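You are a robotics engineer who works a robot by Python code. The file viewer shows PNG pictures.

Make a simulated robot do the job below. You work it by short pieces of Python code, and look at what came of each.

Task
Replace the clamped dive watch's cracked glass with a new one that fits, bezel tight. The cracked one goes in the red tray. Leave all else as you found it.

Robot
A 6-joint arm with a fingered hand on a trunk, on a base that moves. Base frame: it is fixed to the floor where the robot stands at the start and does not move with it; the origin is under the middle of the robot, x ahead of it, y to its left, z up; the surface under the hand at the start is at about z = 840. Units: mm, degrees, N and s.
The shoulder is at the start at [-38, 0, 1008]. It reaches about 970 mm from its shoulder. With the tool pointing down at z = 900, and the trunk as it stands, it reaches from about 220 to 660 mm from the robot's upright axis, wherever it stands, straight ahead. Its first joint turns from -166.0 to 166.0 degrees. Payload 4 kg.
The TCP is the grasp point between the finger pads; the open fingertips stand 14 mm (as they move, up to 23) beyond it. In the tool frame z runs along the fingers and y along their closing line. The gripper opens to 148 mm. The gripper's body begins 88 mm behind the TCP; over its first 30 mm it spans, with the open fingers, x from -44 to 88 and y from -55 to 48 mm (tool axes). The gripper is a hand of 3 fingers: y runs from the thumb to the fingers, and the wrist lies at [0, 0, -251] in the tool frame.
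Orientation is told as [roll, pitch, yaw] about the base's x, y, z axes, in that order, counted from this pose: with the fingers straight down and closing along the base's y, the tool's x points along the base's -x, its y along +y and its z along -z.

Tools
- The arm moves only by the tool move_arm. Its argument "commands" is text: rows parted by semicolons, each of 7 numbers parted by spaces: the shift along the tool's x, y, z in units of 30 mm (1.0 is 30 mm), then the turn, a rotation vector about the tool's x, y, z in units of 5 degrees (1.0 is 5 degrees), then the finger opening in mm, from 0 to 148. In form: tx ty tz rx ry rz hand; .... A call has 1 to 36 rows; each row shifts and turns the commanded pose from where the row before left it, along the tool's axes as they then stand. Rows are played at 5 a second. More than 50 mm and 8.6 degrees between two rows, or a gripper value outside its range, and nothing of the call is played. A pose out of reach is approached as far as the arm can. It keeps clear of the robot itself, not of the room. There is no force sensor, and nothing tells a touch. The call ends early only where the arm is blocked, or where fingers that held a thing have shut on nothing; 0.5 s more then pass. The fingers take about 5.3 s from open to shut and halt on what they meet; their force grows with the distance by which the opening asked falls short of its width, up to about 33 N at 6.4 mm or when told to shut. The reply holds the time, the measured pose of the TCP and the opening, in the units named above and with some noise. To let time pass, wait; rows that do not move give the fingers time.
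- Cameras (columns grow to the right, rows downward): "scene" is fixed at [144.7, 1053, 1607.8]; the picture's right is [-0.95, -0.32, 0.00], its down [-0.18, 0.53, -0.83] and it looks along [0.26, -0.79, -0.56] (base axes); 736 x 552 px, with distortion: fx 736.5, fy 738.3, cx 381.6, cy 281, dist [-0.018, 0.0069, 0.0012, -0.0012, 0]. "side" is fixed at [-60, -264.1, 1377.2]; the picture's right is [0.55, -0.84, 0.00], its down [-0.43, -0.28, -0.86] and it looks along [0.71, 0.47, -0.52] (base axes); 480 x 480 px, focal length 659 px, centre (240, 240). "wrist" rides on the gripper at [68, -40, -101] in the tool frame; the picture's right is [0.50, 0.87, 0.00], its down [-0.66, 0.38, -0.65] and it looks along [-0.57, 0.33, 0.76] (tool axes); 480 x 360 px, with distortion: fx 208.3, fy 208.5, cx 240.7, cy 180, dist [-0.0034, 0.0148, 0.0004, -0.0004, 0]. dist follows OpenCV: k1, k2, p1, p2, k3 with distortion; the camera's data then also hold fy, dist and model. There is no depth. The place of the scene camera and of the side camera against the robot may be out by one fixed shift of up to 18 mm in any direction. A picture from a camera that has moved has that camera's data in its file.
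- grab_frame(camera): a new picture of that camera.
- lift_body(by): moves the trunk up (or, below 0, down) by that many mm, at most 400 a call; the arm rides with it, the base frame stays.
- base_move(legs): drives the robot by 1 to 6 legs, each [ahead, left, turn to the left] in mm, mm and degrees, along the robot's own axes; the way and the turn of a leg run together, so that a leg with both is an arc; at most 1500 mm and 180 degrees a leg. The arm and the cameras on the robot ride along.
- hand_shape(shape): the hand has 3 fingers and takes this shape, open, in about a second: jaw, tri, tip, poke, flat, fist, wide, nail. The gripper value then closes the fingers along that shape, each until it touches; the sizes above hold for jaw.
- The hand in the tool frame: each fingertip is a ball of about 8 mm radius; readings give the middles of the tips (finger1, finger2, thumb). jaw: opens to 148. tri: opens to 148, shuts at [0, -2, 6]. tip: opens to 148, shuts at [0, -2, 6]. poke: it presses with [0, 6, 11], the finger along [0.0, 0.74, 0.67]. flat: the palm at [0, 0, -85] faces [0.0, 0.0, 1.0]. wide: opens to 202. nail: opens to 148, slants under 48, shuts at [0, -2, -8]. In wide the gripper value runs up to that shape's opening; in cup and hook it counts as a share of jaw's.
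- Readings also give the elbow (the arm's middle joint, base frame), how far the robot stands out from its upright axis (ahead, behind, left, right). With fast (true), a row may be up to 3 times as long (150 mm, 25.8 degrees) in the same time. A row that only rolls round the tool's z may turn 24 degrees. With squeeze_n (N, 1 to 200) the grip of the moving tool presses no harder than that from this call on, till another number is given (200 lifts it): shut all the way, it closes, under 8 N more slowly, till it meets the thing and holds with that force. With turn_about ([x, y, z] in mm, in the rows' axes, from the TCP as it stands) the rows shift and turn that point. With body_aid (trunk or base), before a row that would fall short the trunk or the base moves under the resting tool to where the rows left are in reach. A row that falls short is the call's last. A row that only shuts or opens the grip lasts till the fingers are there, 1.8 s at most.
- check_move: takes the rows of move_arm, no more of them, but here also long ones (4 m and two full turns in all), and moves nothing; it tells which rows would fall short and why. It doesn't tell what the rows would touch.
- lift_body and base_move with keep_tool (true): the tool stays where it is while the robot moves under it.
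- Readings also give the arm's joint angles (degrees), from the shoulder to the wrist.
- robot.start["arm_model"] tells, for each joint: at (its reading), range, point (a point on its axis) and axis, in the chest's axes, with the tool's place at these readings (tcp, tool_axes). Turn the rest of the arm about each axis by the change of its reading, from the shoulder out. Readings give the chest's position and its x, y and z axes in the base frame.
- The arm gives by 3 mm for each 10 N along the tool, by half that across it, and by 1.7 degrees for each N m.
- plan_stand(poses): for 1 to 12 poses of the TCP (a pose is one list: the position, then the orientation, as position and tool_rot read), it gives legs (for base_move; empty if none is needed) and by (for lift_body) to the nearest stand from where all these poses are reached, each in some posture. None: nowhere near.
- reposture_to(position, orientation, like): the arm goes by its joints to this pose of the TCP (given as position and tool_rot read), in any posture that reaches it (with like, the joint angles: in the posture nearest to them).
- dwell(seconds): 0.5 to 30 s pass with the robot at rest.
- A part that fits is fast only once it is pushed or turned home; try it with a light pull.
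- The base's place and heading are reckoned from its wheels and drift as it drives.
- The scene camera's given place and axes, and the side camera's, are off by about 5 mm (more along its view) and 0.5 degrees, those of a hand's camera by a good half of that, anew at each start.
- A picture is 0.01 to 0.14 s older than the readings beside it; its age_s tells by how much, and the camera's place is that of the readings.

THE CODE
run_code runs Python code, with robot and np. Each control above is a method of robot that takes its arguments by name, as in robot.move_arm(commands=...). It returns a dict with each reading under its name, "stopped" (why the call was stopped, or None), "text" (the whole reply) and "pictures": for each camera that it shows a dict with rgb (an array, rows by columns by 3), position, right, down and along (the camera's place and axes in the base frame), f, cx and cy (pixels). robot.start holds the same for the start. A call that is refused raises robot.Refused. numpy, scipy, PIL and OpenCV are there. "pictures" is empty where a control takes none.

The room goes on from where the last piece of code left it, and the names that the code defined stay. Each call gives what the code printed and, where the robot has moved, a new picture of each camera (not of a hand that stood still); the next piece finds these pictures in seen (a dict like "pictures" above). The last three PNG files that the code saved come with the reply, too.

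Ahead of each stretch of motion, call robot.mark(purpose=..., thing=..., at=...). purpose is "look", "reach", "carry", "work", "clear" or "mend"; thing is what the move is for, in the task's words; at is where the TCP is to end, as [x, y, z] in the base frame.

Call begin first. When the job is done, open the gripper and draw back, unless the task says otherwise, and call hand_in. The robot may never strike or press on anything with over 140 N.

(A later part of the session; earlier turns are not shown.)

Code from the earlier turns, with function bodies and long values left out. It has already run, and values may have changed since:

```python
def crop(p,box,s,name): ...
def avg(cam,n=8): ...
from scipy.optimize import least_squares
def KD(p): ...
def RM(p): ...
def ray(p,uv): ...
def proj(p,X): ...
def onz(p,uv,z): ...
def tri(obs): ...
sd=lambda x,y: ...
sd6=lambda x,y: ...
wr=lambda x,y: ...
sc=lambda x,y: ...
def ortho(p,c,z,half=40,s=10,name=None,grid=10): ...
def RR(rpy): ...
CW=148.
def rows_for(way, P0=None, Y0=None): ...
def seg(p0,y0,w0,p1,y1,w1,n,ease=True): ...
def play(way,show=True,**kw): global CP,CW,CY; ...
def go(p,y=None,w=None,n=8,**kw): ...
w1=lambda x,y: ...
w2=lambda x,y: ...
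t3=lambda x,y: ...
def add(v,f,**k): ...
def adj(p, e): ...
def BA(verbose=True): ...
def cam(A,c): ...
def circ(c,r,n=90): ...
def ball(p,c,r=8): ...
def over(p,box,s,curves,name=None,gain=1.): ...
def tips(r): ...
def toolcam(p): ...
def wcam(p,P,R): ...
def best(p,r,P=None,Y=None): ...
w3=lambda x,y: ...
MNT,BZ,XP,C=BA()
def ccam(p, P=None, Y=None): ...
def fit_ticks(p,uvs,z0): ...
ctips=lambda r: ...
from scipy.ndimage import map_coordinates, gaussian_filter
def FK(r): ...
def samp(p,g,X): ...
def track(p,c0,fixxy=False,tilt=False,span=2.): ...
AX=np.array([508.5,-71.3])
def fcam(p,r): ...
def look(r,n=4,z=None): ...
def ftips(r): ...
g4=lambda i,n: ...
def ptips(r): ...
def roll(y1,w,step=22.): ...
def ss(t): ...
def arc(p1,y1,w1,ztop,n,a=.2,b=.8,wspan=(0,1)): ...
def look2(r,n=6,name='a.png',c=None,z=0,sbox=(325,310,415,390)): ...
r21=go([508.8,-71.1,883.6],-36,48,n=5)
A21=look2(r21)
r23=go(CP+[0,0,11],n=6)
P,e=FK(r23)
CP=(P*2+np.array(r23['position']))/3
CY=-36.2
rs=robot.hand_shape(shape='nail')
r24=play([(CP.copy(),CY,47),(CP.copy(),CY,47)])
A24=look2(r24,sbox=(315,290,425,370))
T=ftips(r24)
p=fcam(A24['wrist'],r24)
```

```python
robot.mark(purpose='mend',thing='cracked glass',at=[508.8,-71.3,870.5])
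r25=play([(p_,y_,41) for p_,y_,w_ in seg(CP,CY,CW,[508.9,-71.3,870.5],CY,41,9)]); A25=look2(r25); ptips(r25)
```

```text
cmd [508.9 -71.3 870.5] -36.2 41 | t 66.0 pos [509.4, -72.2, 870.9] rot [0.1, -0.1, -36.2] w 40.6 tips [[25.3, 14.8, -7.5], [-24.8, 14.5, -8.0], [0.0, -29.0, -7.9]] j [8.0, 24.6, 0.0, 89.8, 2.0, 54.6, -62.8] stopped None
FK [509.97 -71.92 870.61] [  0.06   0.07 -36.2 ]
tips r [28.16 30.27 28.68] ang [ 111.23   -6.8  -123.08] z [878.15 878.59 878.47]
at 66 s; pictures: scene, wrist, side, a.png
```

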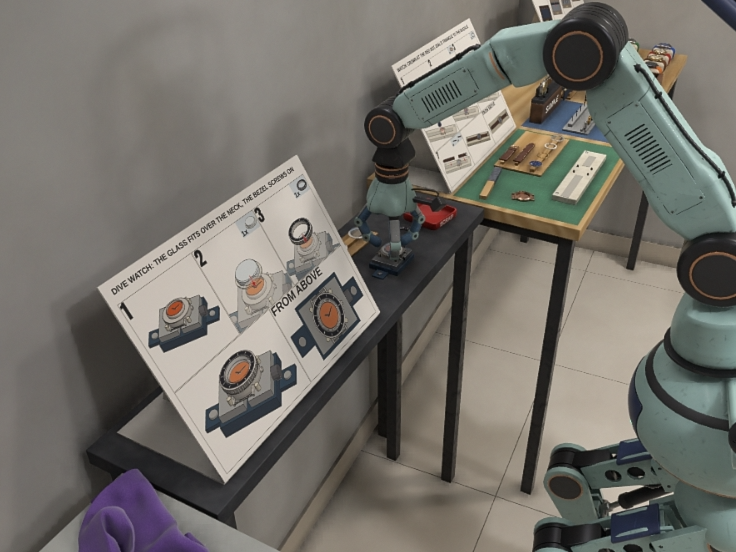

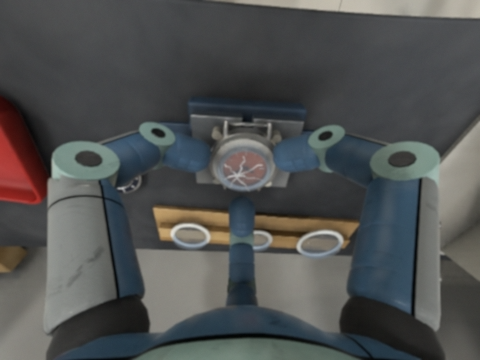

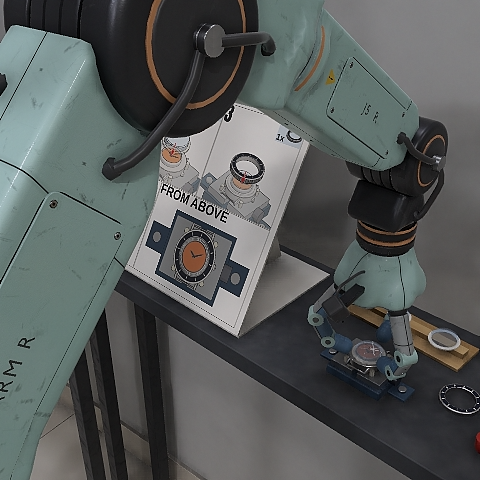

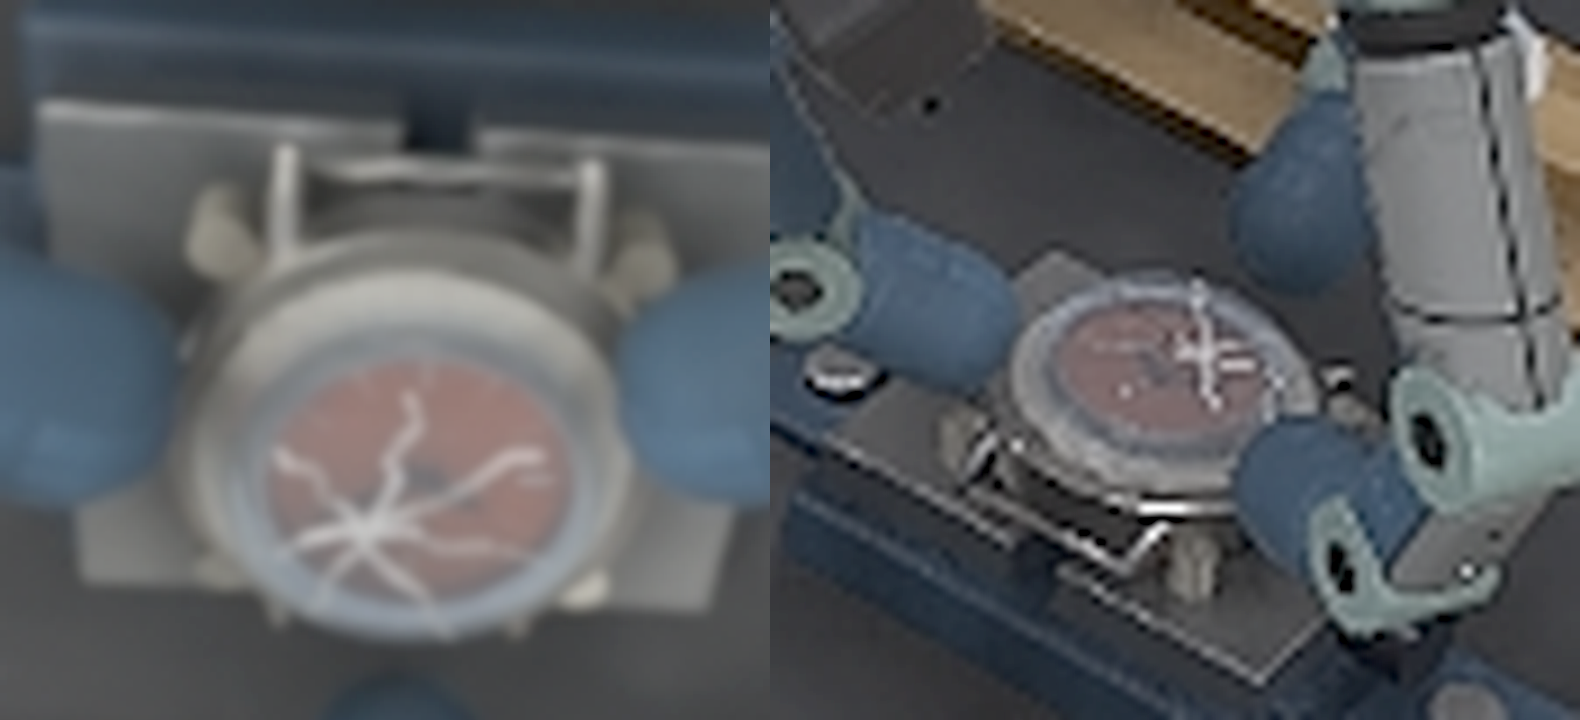

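```python
G=np.array([507.6,-70.8,870.5])
robot.mark(purpose='mend',thing='cracked glass',at=list(G))
r26=play([(G,CY,41),(G,CY,20),(G,CY,20)],squeeze_n=5); A26=look2(r26); ptips(r26)
```

```text
cmd [507.6 -70.8 870.5] -36.2 20 | t 67.6 pos [507.1, -71.1, 871.0] rot [0.1, -0.1, -36.2] w 29.5 tips [[18.2, 10.5, -9.6], [-18.9, 11.0, -8.7], [-0.8, -22.6, -8.8]] j [7.9, 24.2, 0.0, 90.3, 1.9, 54.4, -62.7] stopped None
FK [508.03 -70.93 871.95] [  0.05  -0.06 -36.15]
tips r [21.55 21.35 22.59] ang [ 114.64   -5.1  -125.66] z [881.54 880.68 880.73]
at 68 s; pictures: scene, wrist, side, a.png
```

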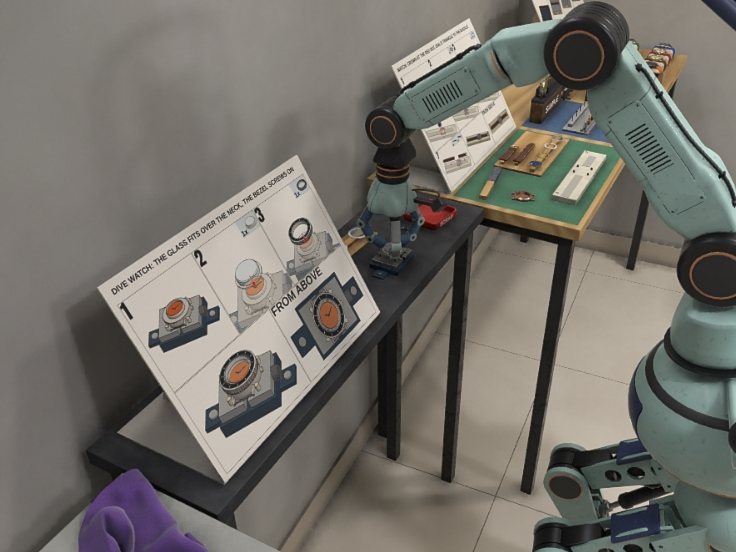

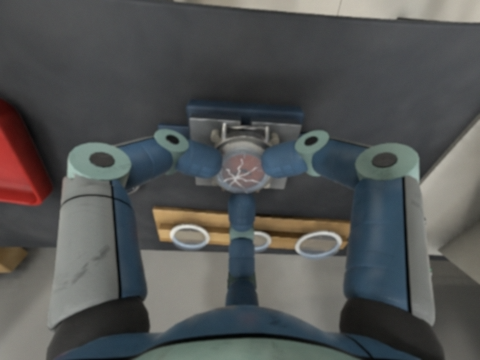

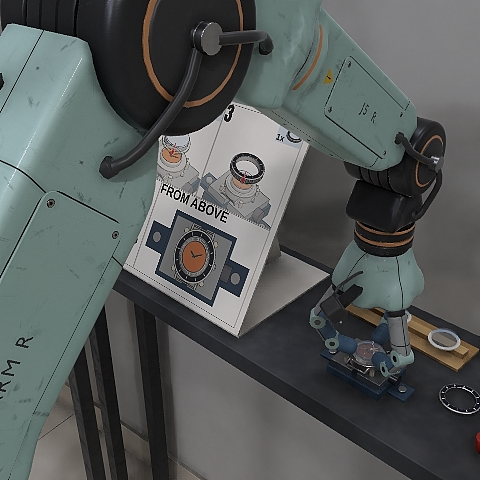

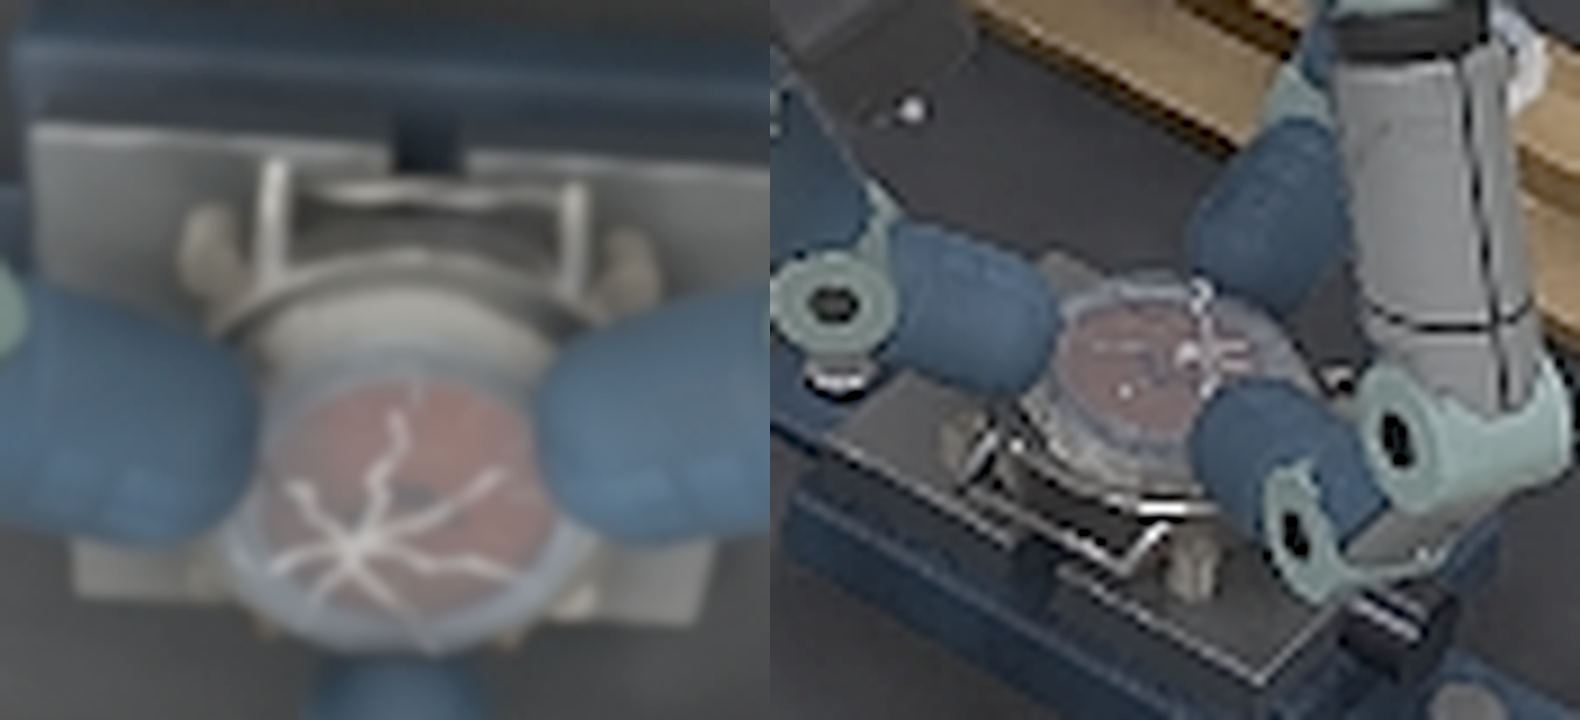

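```python
robot.mark(purpose='carry',thing='cracked glass',at=[486,-262,850])
r27=go(CP+[0,0,12],n=5); A27=look2(r27); ptips(r27)
```

```text
cmd [507.6 -70.8 882.5] -36.2 20.0 | t 68.9 pos [507.8, -71.3, 881.7] rot [0.1, -0.1, -36.2] w 28.5 tips [[18.2, 10.5, -9.6], [-18.9, 11.0, -8.7], [-0.8, -22.6, -8.8]] j [8.0, 23.4, 0.0, 89.8, 1.9, 55.8, -62.7] stopped None
FK [507.42 -71.53 882.15] [  0.01   0.04 -36.21]
tips r [21.26 20.82 23.43] ang [ 116.72   -6.96 -126.05] z [891.77 890.84 890.95]
at 69 s; pictures: scene, wrist, side, a.png
```

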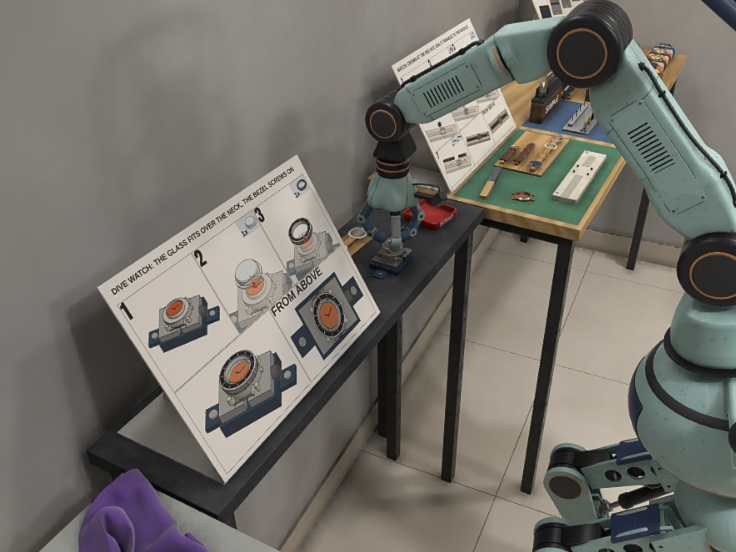

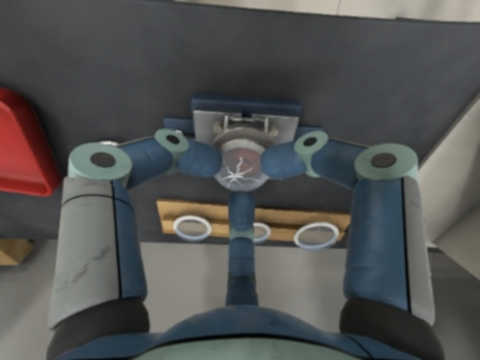

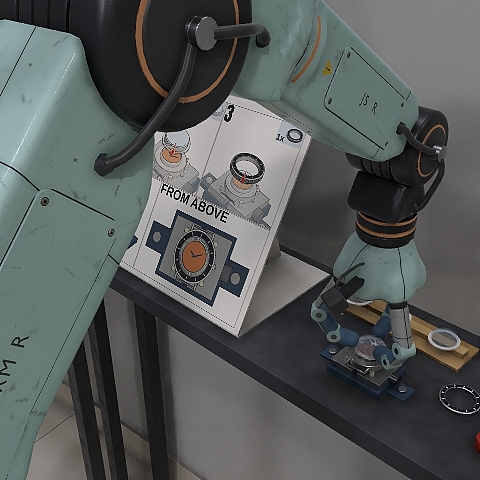

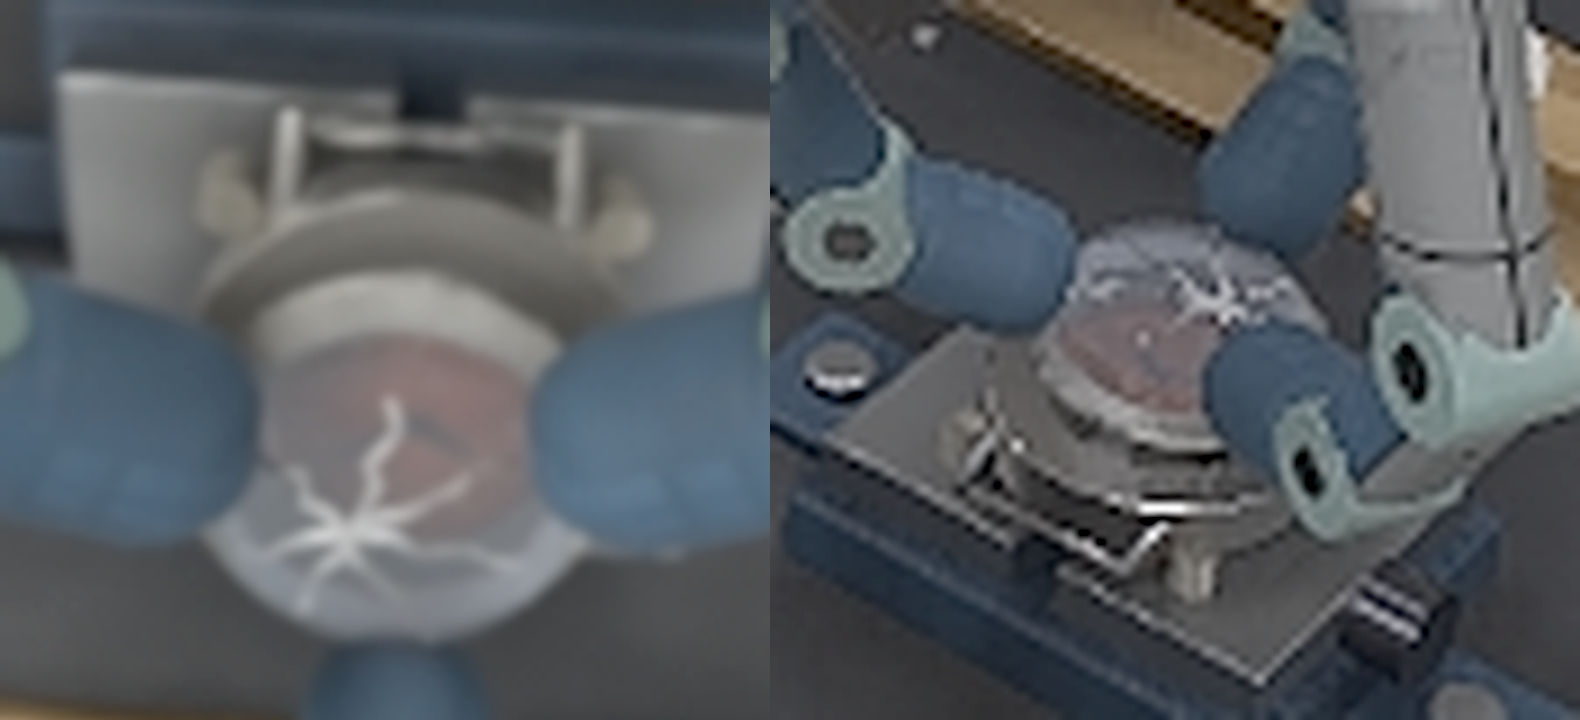

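```python
TR=np.array([482.5,-255.,854.])
robot.mark(purpose='carry',thing='cracked glass',at=list(TR))
r28=play(arc(TR,CY,20,891,16,a=.1,b=.8)); A28={c:avg(c,6) for c in('side','wrist','scene')}; print(FK(r28))
over(fcam(A28['wrist'],r28),(120,60,360,260),5,[],'a.png',1.3)
over(cam(A28,'side'),(338,330,398,385),18,[],'b.png',1.4)
over(cam(A28,'scene'),(380,160,480,245),10,[],'c.png',1.4)
```

```text
cmd [ 482.5 -255.   854. ] -36.2 20.0 | t 72.4 pos [481.6, -255.3, 853.5] rot [0.1, -0.1, -36.2] w 27.3 tips [[18.4, 9.4, -8.1], [-18.3, 11.3, -7.7], [-0.8, -22.6, -8.8]] j [27.5, 30.7, 0.0, 83.7, 6.3, 55.8, -84.4] stopped None
(array([ 482.33, -255.55,  853.62]), array([  0.09,  -0.03, -36.2 ]))
at 72 s; pictures: scene, wrist, side, a.png, b.png, c.png
```

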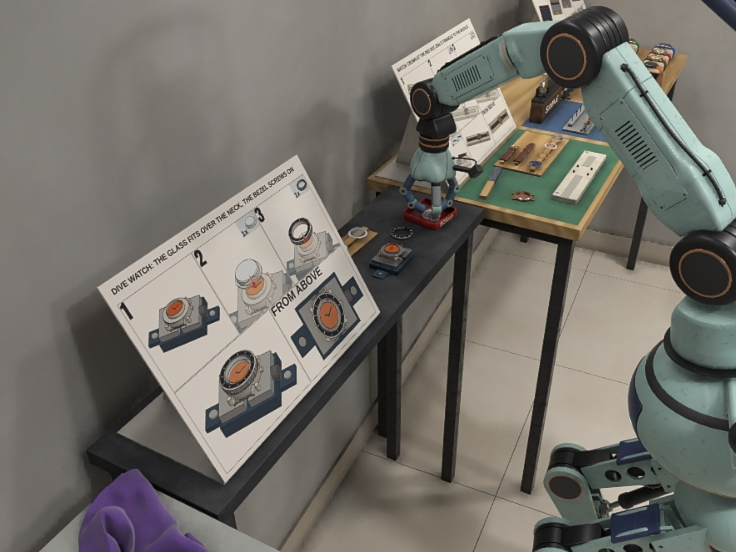

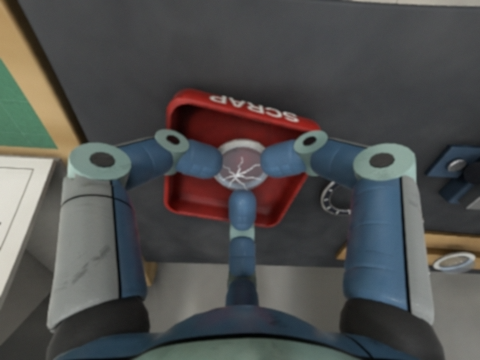

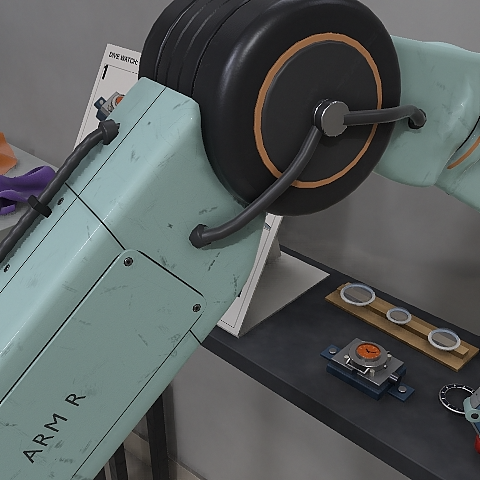

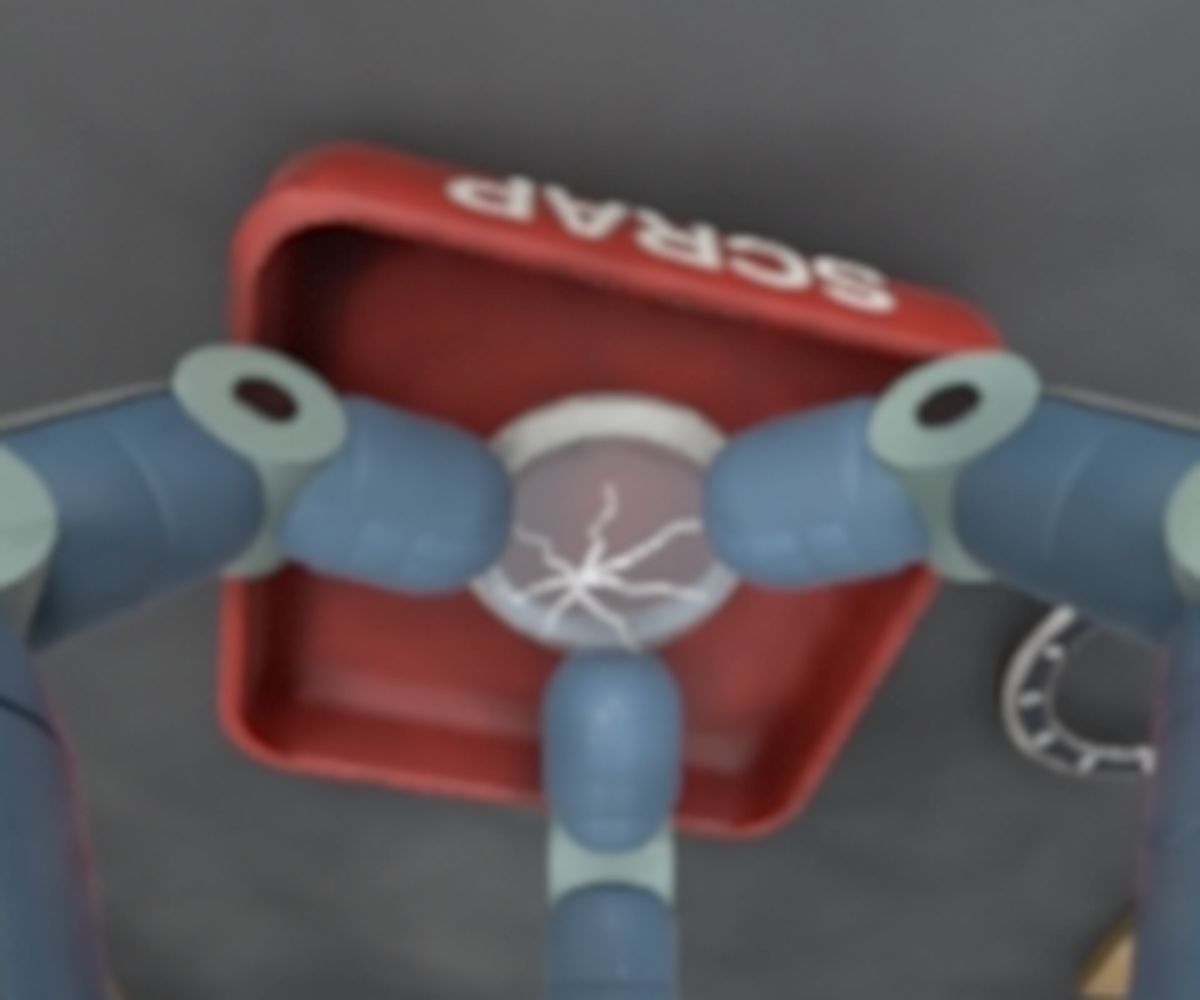

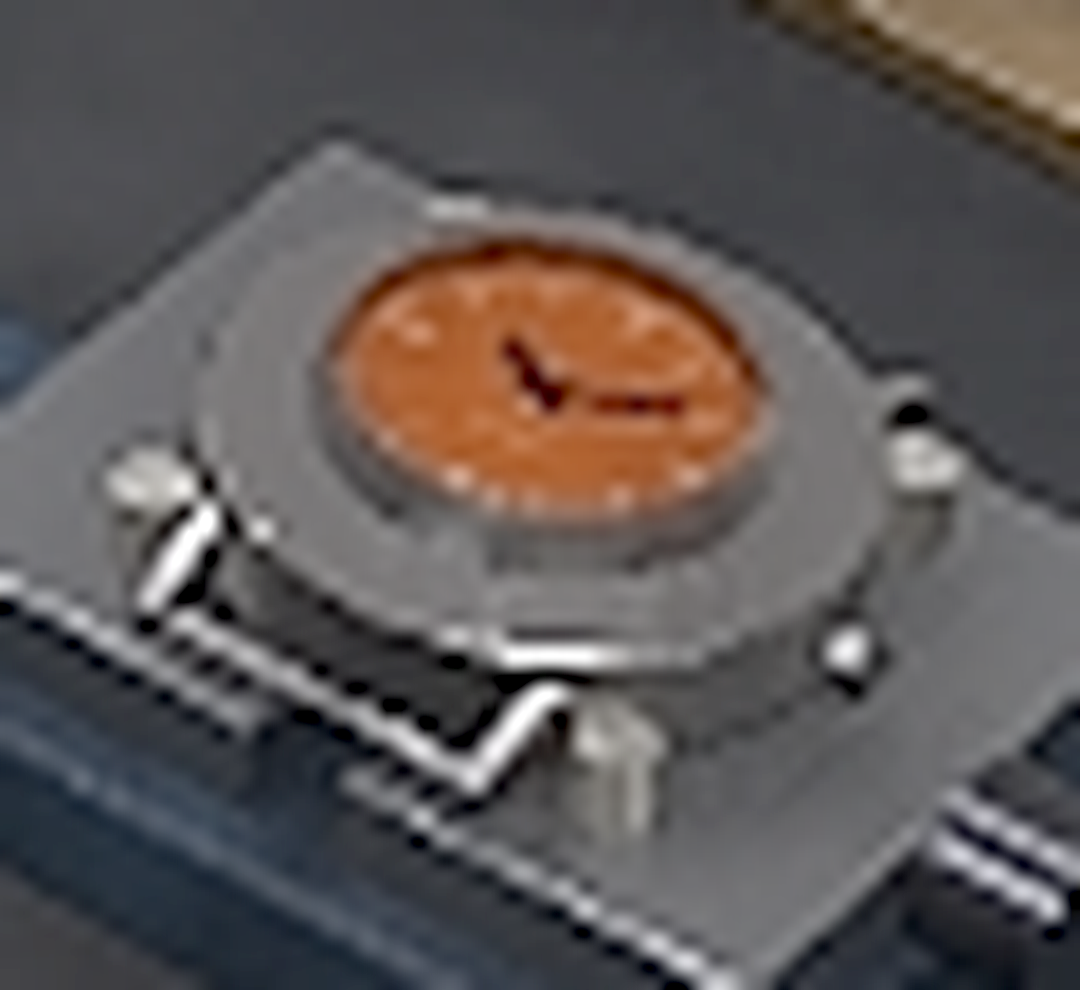

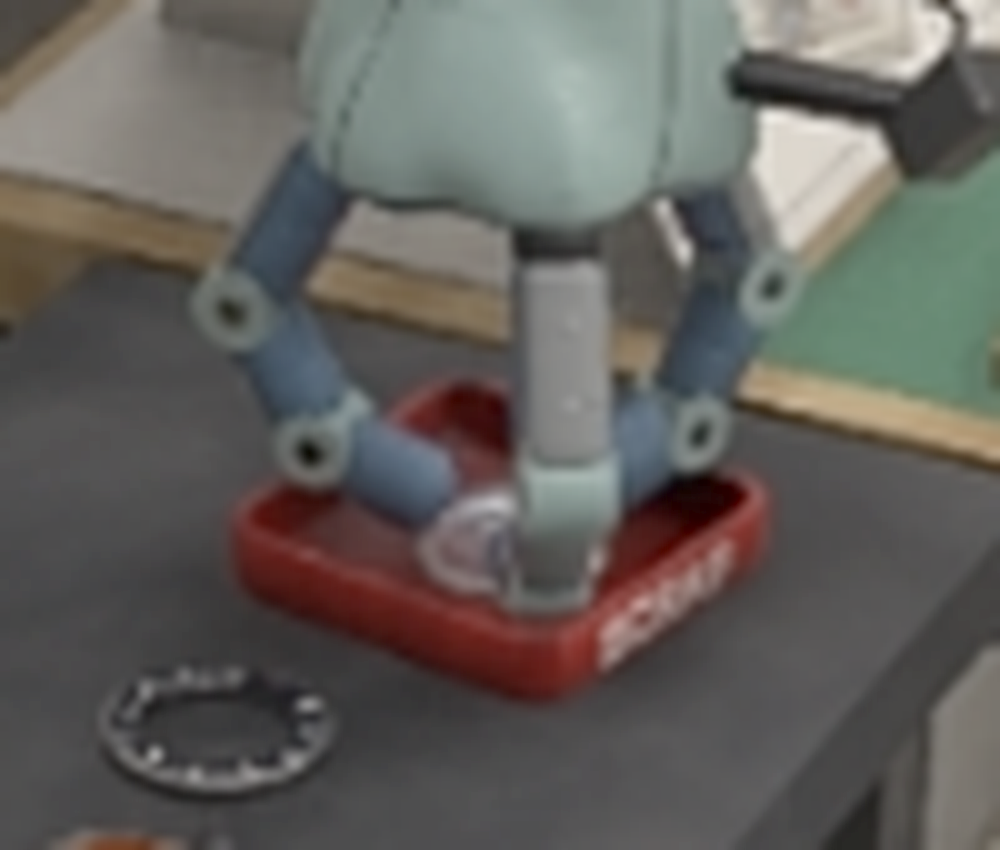

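```python
robot.mark(purpose='clear',thing='cracked glass',at=list(TR))
r29=play([(CP.copy(),CY,38),(CP.copy(),CY,38)]); A29={'wrist':avg('wrist',4)}
G3=np.array([599.7,-132.5])
robot.mark(purpose='reach',thing='new glass',at=[*G3,855.5])
r30=play(arc([600.2,-132.2,868],17,45,893,15,a=.15,b=.85)); A30={c:avg(c,8) for c in('side','wrist','scene')}; print(FK(r30))
p=fcam(A30['wrist'],r30)
over(p,(170,95,310,215),8,[circ(np.r_[G3,853],18.7),circ(np.r_[G3,855.5],18.7)],'a.png',1.1)
over(cam(A30,'scene'),(380,170,480,255),10,[],'c.png',1.4)
over(fcam(A29['wrist'],r29),(120,60,360,260),4,[],'b.png',1.3)
```

```text
cmd [ 482.5 -255.   854. ] -36.2 38 | t 73.6 pos [481.7, -255.4, 853.6] rot [0.1, -0.1, -36.2] w 37.5 tips [[22.9, 13.8, -8.1], [-22.1, 13.8, -7.8], [0.3, -27.7, -8.9]] j [27.5, 30.7, 0.0, 83.7, 6.3, 55.8, -84.4] stopped None
cmd [ 600.2 -132.2  868. ] 17.0 45.0 | t 76.9 pos [599.9, -131.8, 867.5] rot [0.0, 0.2, 17.1] w 42.3 tips [[26.2, 15.5, -8.0], [-25.9, 14.6, -7.7], [-0.1, -29.9, -8.2]] j [12.3, 40.8, 0.0, 60.0, 2.4, 68.4, -120.1] stopped None
(array([ 600.67, -132.45,  867.66]), array([-0.07,  0.14, 17.14]))
at 77 s; pictures: scene, wrist, side, a.png, c.png, b.png
```

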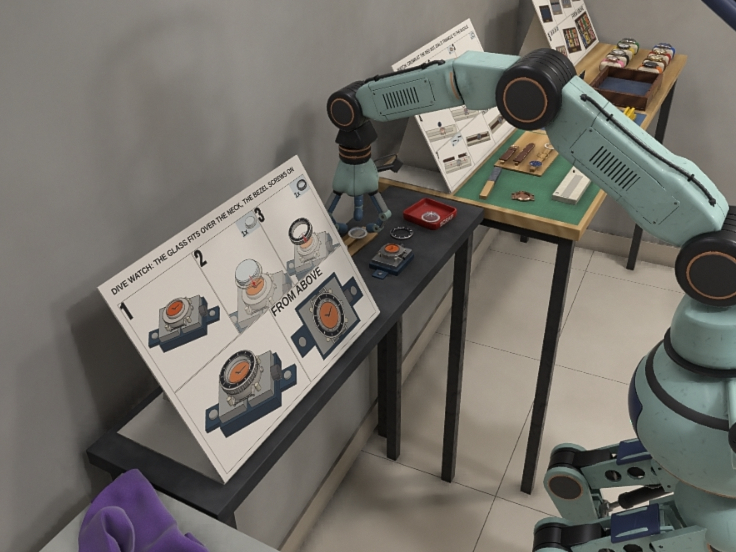

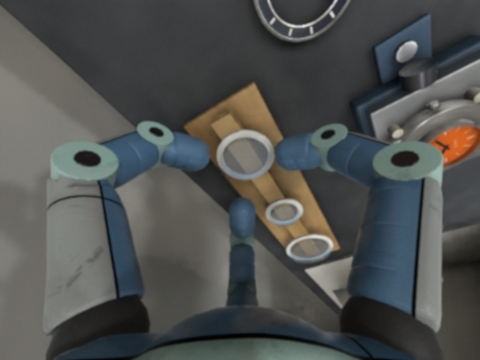

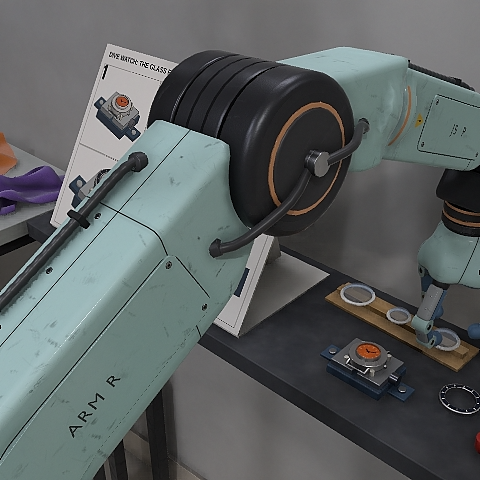

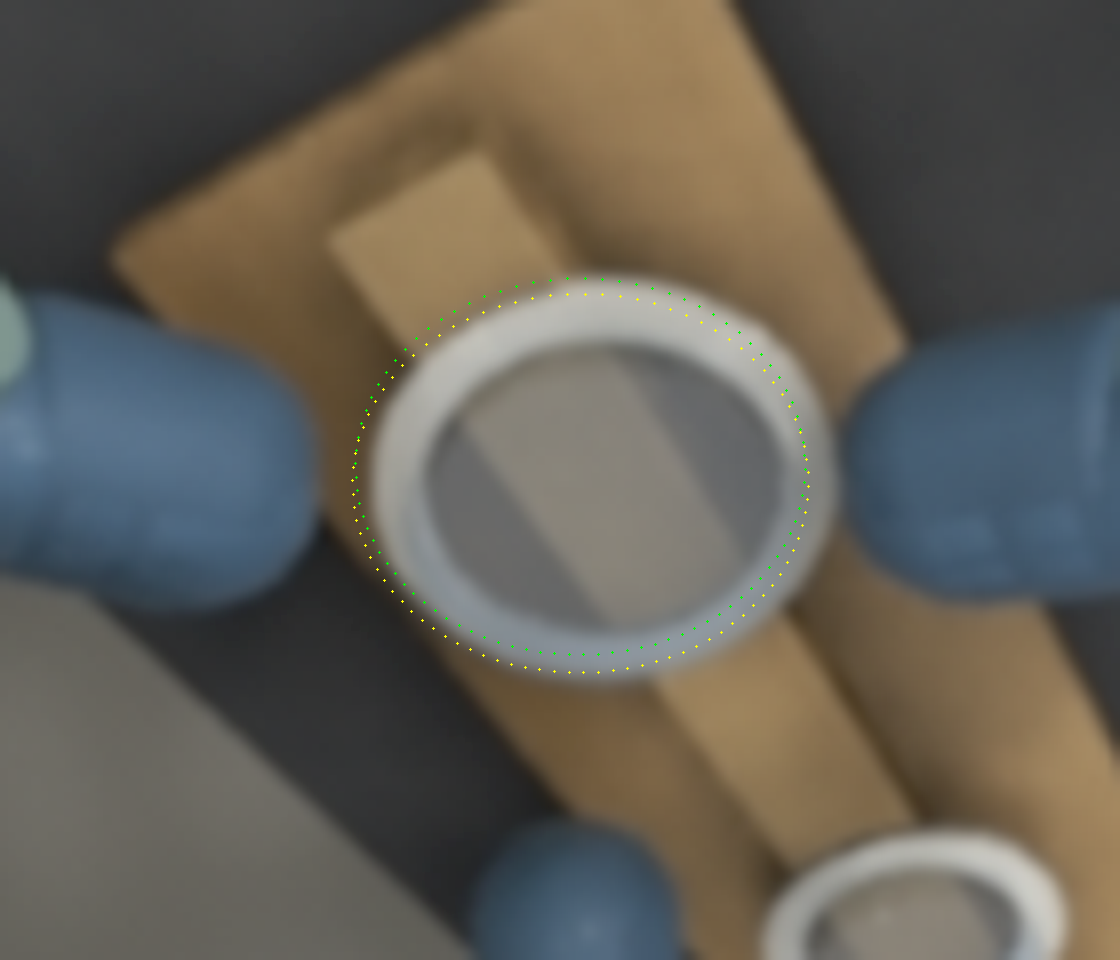

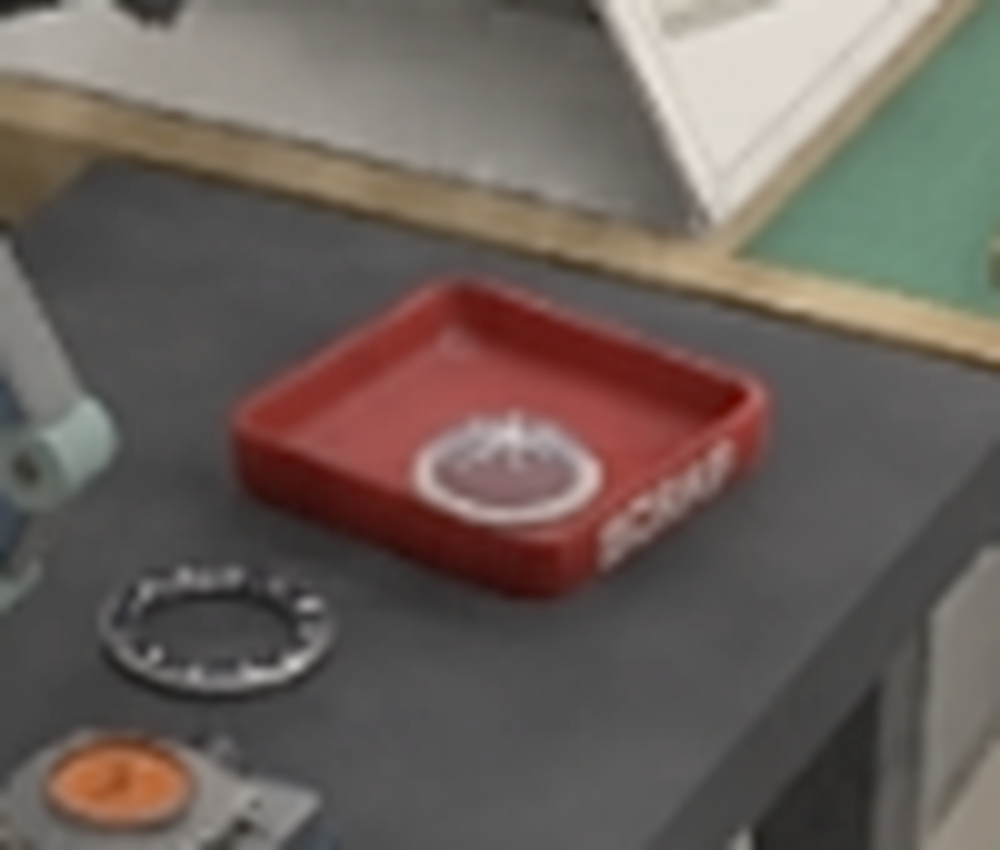

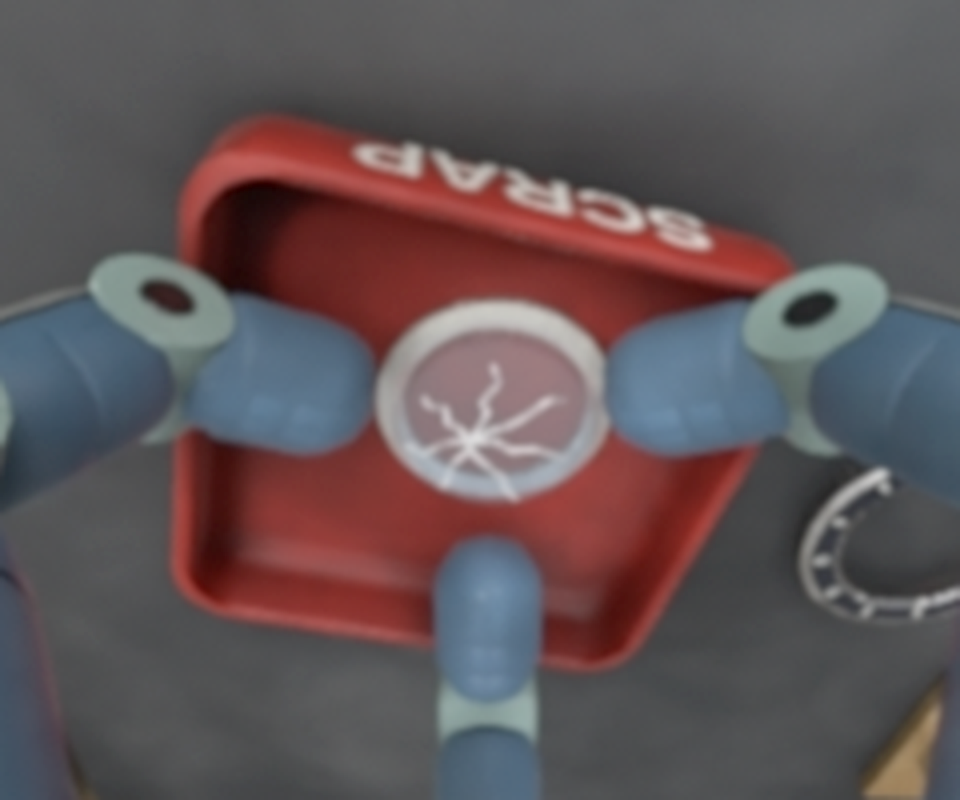

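```python
p=fcam(A30['wrist'],r30)
print(tri([(p,(170+483/8,95+150/8)),(C['side'],sd6(917,537))]),tri([(p,(170+330/8,95+240/8)),(C['side'],sd6(953,503))]))
def edges(p,c,r,sign,angs,w=3.):
    g=gaussian_filter(p['rgb'].astype(float)[...,2],.4); out=[]
    for a in np.radians(angs):
        rr=np.arange(r-w,r+w,.05); X=np.c_[c[0]+rr*np.cos(a),c[1]+rr*np.sin(a),0*rr+c[2]]; uv=proj(p,X)-.5
        v=map_coordinates(g,[uv[:,1],uv[:,0]],order=3); d=sign*np.gradient(v); i=d.argmax(); 
        if 0<i<len(rr)-1: out.append(X[i,:2])
    return np.array(out)
def cfit(Q,c,r):
    s=least_squares(lambda x:np.linalg.norm(Q-x[:2],axis=1)-x[2],np.r_[c[:2],r],loss='cauchy',f_scale=.3); return s.x,round(float(np.median(np.abs(s.fun))),2)
al=np.arange(0,360,8)
for nm,pp,c in(('new',p,[598.3,-131.1,854.2]),('cracked',fcam(A29['wrist'],r29),[482.5,-255,844])):
    print(nm,cfit(edges(pp,c,19.3,-1,al,2.5),c,19),cfit(edges(pp,c,14.3,1,al,2.5),c,14))
for A,r in((A21,r21),(A24,r24)):
    pp=fcam(A['wrist'],r);c=[599,-132,854.2];print(cfit(edges(pp,c,19.8,-1,al,3.5),c,19),cfit(edges(pp,c,13.8,1,al,3.5),c,14))
```

```text
(array([ 585.12, -159.41,  853.61]), [np.float64(0.7), np.float64(0.7)]) (array([ 597.98, -162.45,  854.52]), [np.float64(0.7), np.float64(0.7)])
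new (array([ 598.79, -130.61,   19.38]), 0.13) (array([ 598.59, -130.66,   14.81]), 0.14)
cracked (array([ 483.8 , -254.17,   19.64]), 0.11) (array([ 483.67, -254.16,   14.94]), 0.09)
(array([ 599.04, -131.52,   19.9 ]), 0.24) (array([ 598.83, -131.55,   14.68]), 0.2)
(array([ 601.16, -131.41,   20.05]), 0.28) (array([ 600.9 , -131.49,   14.75]), 0.18)
at 77 s; pictures: none, as the robot has not moved
```

```python
G=np.array([598.2,-130.6,855.6])
robot.mark(purpose='reach',thing='new glass',at=list(G))
r31=go(G,w=42,n=6); A31=look2(r31,sbox=(390,300,480,380),name='b.png')
p=fcam(A31['wrist'],r31);c=[598.5,-131,854.8]; f,_=cfit(edges(p,c,14.3,1,al,2.5),c,14); off=f[:2]-FK(r31)[0][:2]; print(f,off)
if np.linalg.norm(off)<2.5:
    G[:2]+=off*.8
    r32=play([(G,CY,20),(G,CY,20),(G,CY,20)],squeeze_n=5); A32=look2(r32,sbox=(390,300,480,380))
```

```text
cmd [ 598.2 -130.6  855.6] 17.0 42.0 | t 78.2 pos [597.9, -130.5, 855.1] rot [0.0, 0.1, 17.0] w 41.4 tips [[25.1, 15.7, -8.2], [-25.0, 14.2, -8.2], [-0.1, -29.0, -8.4]] j [12.2, 40.8, 0.0, 62.0, 2.4, 66.4, -120.0] stopped None
FK [ 597.32 -131.1   855.95] [-0.08  0.15 17.06]
[ 597.57 -131.35   14.85] [ 0.25 -0.25]
cmd [ 598.4 -130.8  855.6] 17.0 20 | t 79.6 pos [597.8, -130.5, 855.6] rot [0.0, 0.2, 17.0] w 29.7 tips [[19.6, 11.4, -8.8], [-18.9, 11.1, -8.4], [-0.1, -22.9, -8.8]] j [12.2, 40.8, 0.0, 61.9, 2.4, 66.5, -120.0] stopped None
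FK [ 597.5  -131.11  856.54] [-0.09  0.15 17.07]
at 80 s; pictures: scene, wrist, side, b.png, a.png
```

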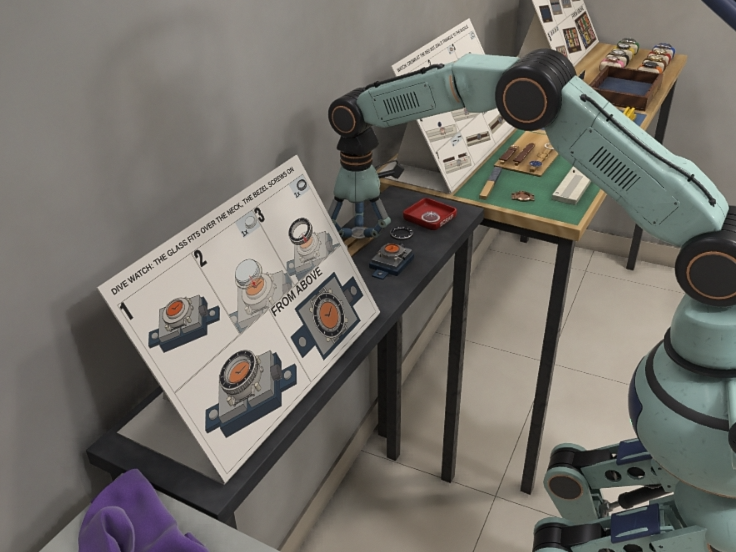

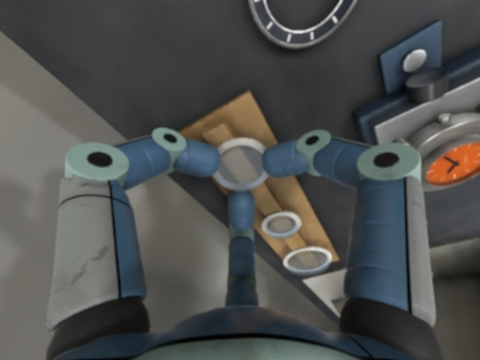

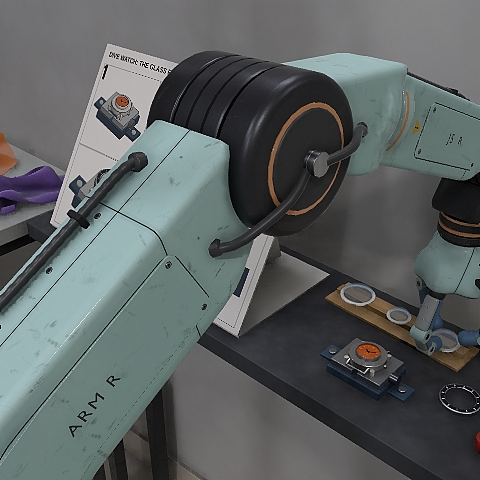

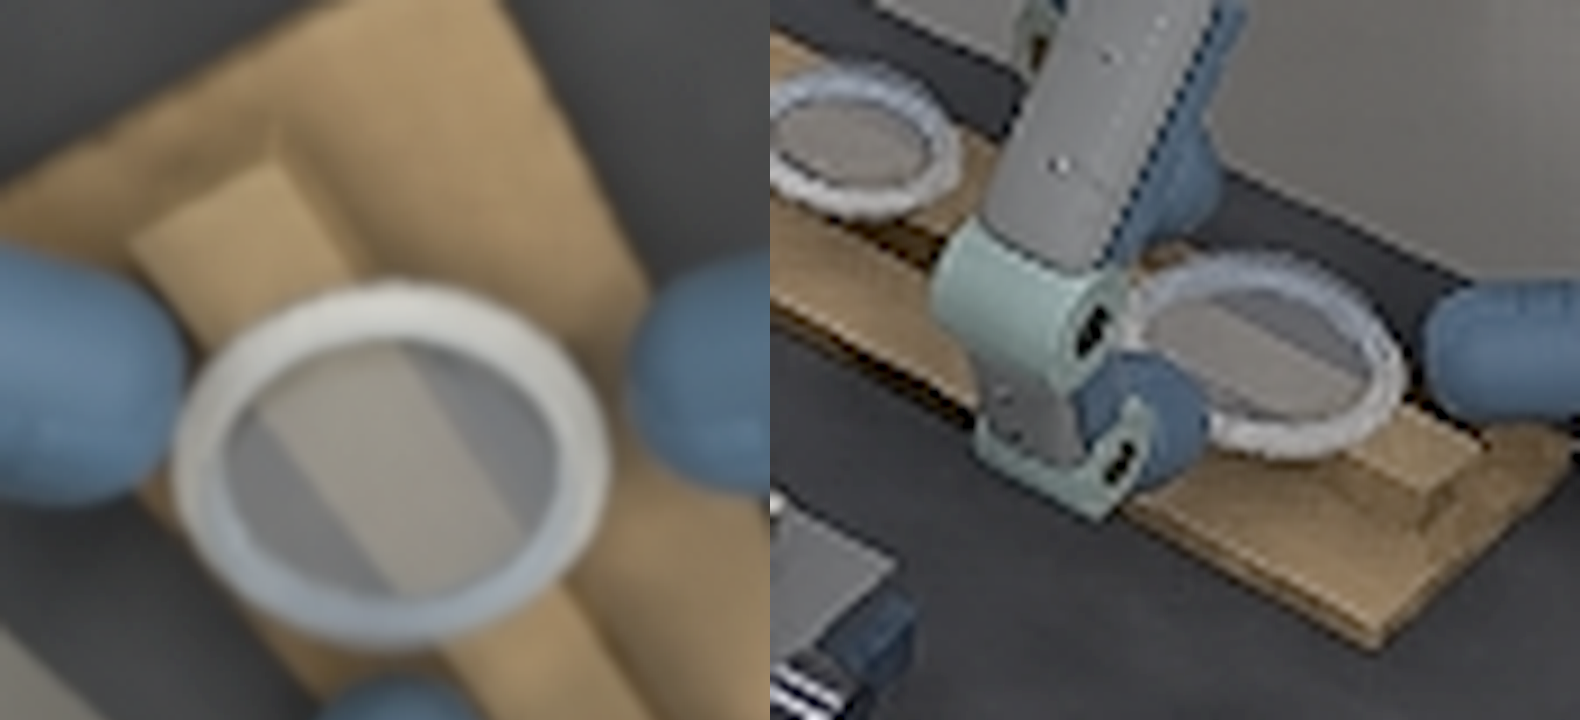

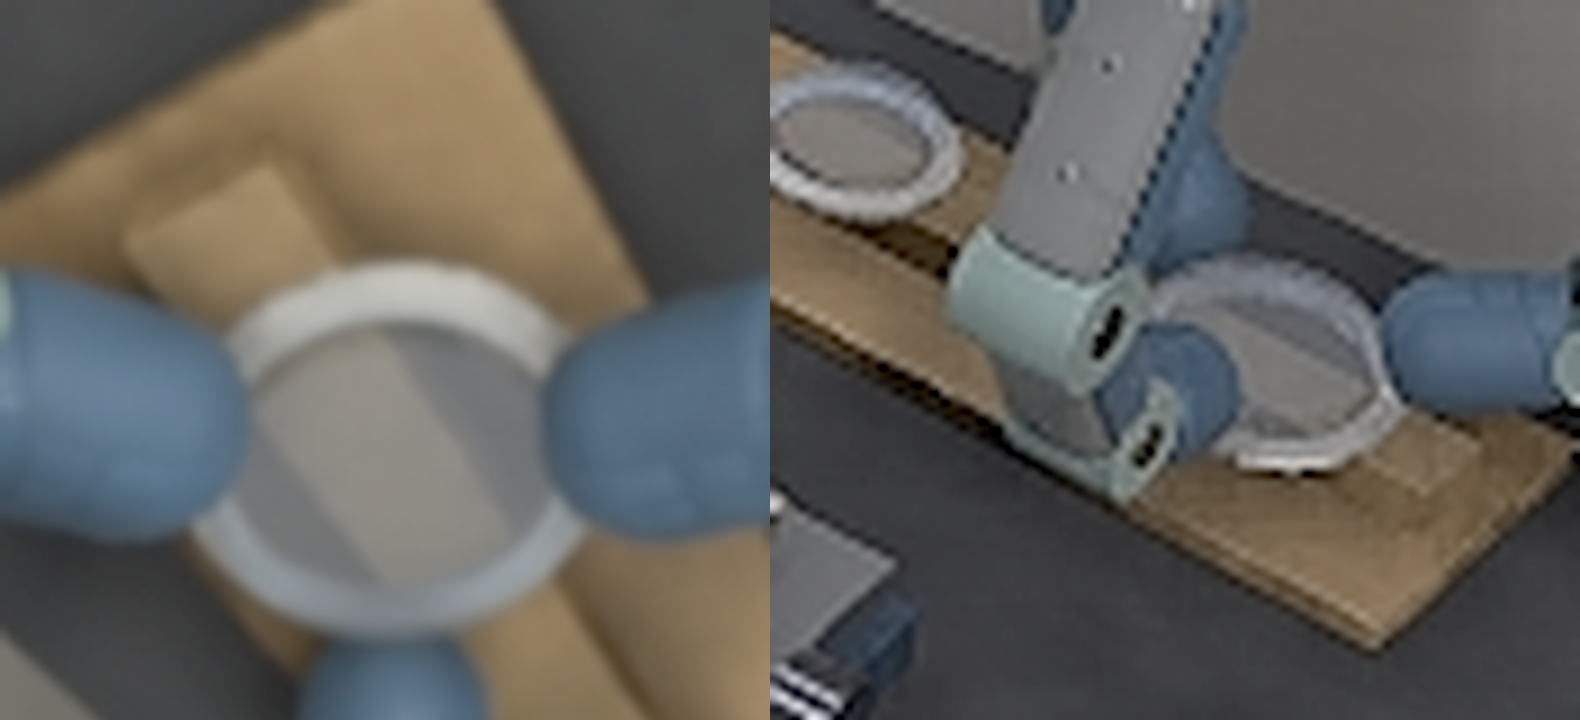

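```python
robot.mark(purpose='carry',thing='new glass',at=[*AX,872])
r33=go(CP+[0,0,7],n=4); A33=look2(r33,sbox=(390,300,480,380))
```

```text
cmd [ 598.4 -130.8  862.6] 17.0 20.0 | t 81.1 pos [597.4, -129.8, 862.7] rot [0.0, 0.2, 17.0] w 22.7 tips [[16.4, 9.3, -8.5], [-15.8, 8.6, -8.4], [0.5, -18.6, -8.1]] j [12.2, 40.6, 0.0, 61.3, 2.4, 67.3, -120.0] stopped stopped in row 4: the held thing left the tool; the commanded pose is now the measured one
clock: 81.1
position: [597.4, -129.8, 862.7]
tool_rot: [0.0, 0.2, 17.0]
grip_width: 22.7
shape: nail
fingertips: [[16.4, 9.3, -8.5], [-15.8, 8.6, -8.4], [0.5, -18.6, -8.1]]
joint angles: [12.2, 40.6, 0.0, 61.3, 2.4, 67.3, -120.0]
elbow: [272.6, -58.1, 1212.2]
joints allow a turn about the tool's z of: [290.0, -50.0]
trunk travel left (down, up): [-157.0, 159.0]
robot x, y, heading: [3.7, -3.2, -0.1]
stands out: [654.0, 315.0, 343.0, 260.0]
chest position: [-67.4, 0.1, 1014.5]
chest axes: [[0.9811, 0.0, -0.1934], [0.0, 1.0, 0.0], [0.1934, 0.0, 0.9811]]
stopped in row 4: the held thing left the tool; the commanded pose is now the measured one
FK [ 598.25 -131.07  862.28] [-0.07  0.14 17.1 ]
at 81 s; pictures: scene, wrist, side, a.png
```

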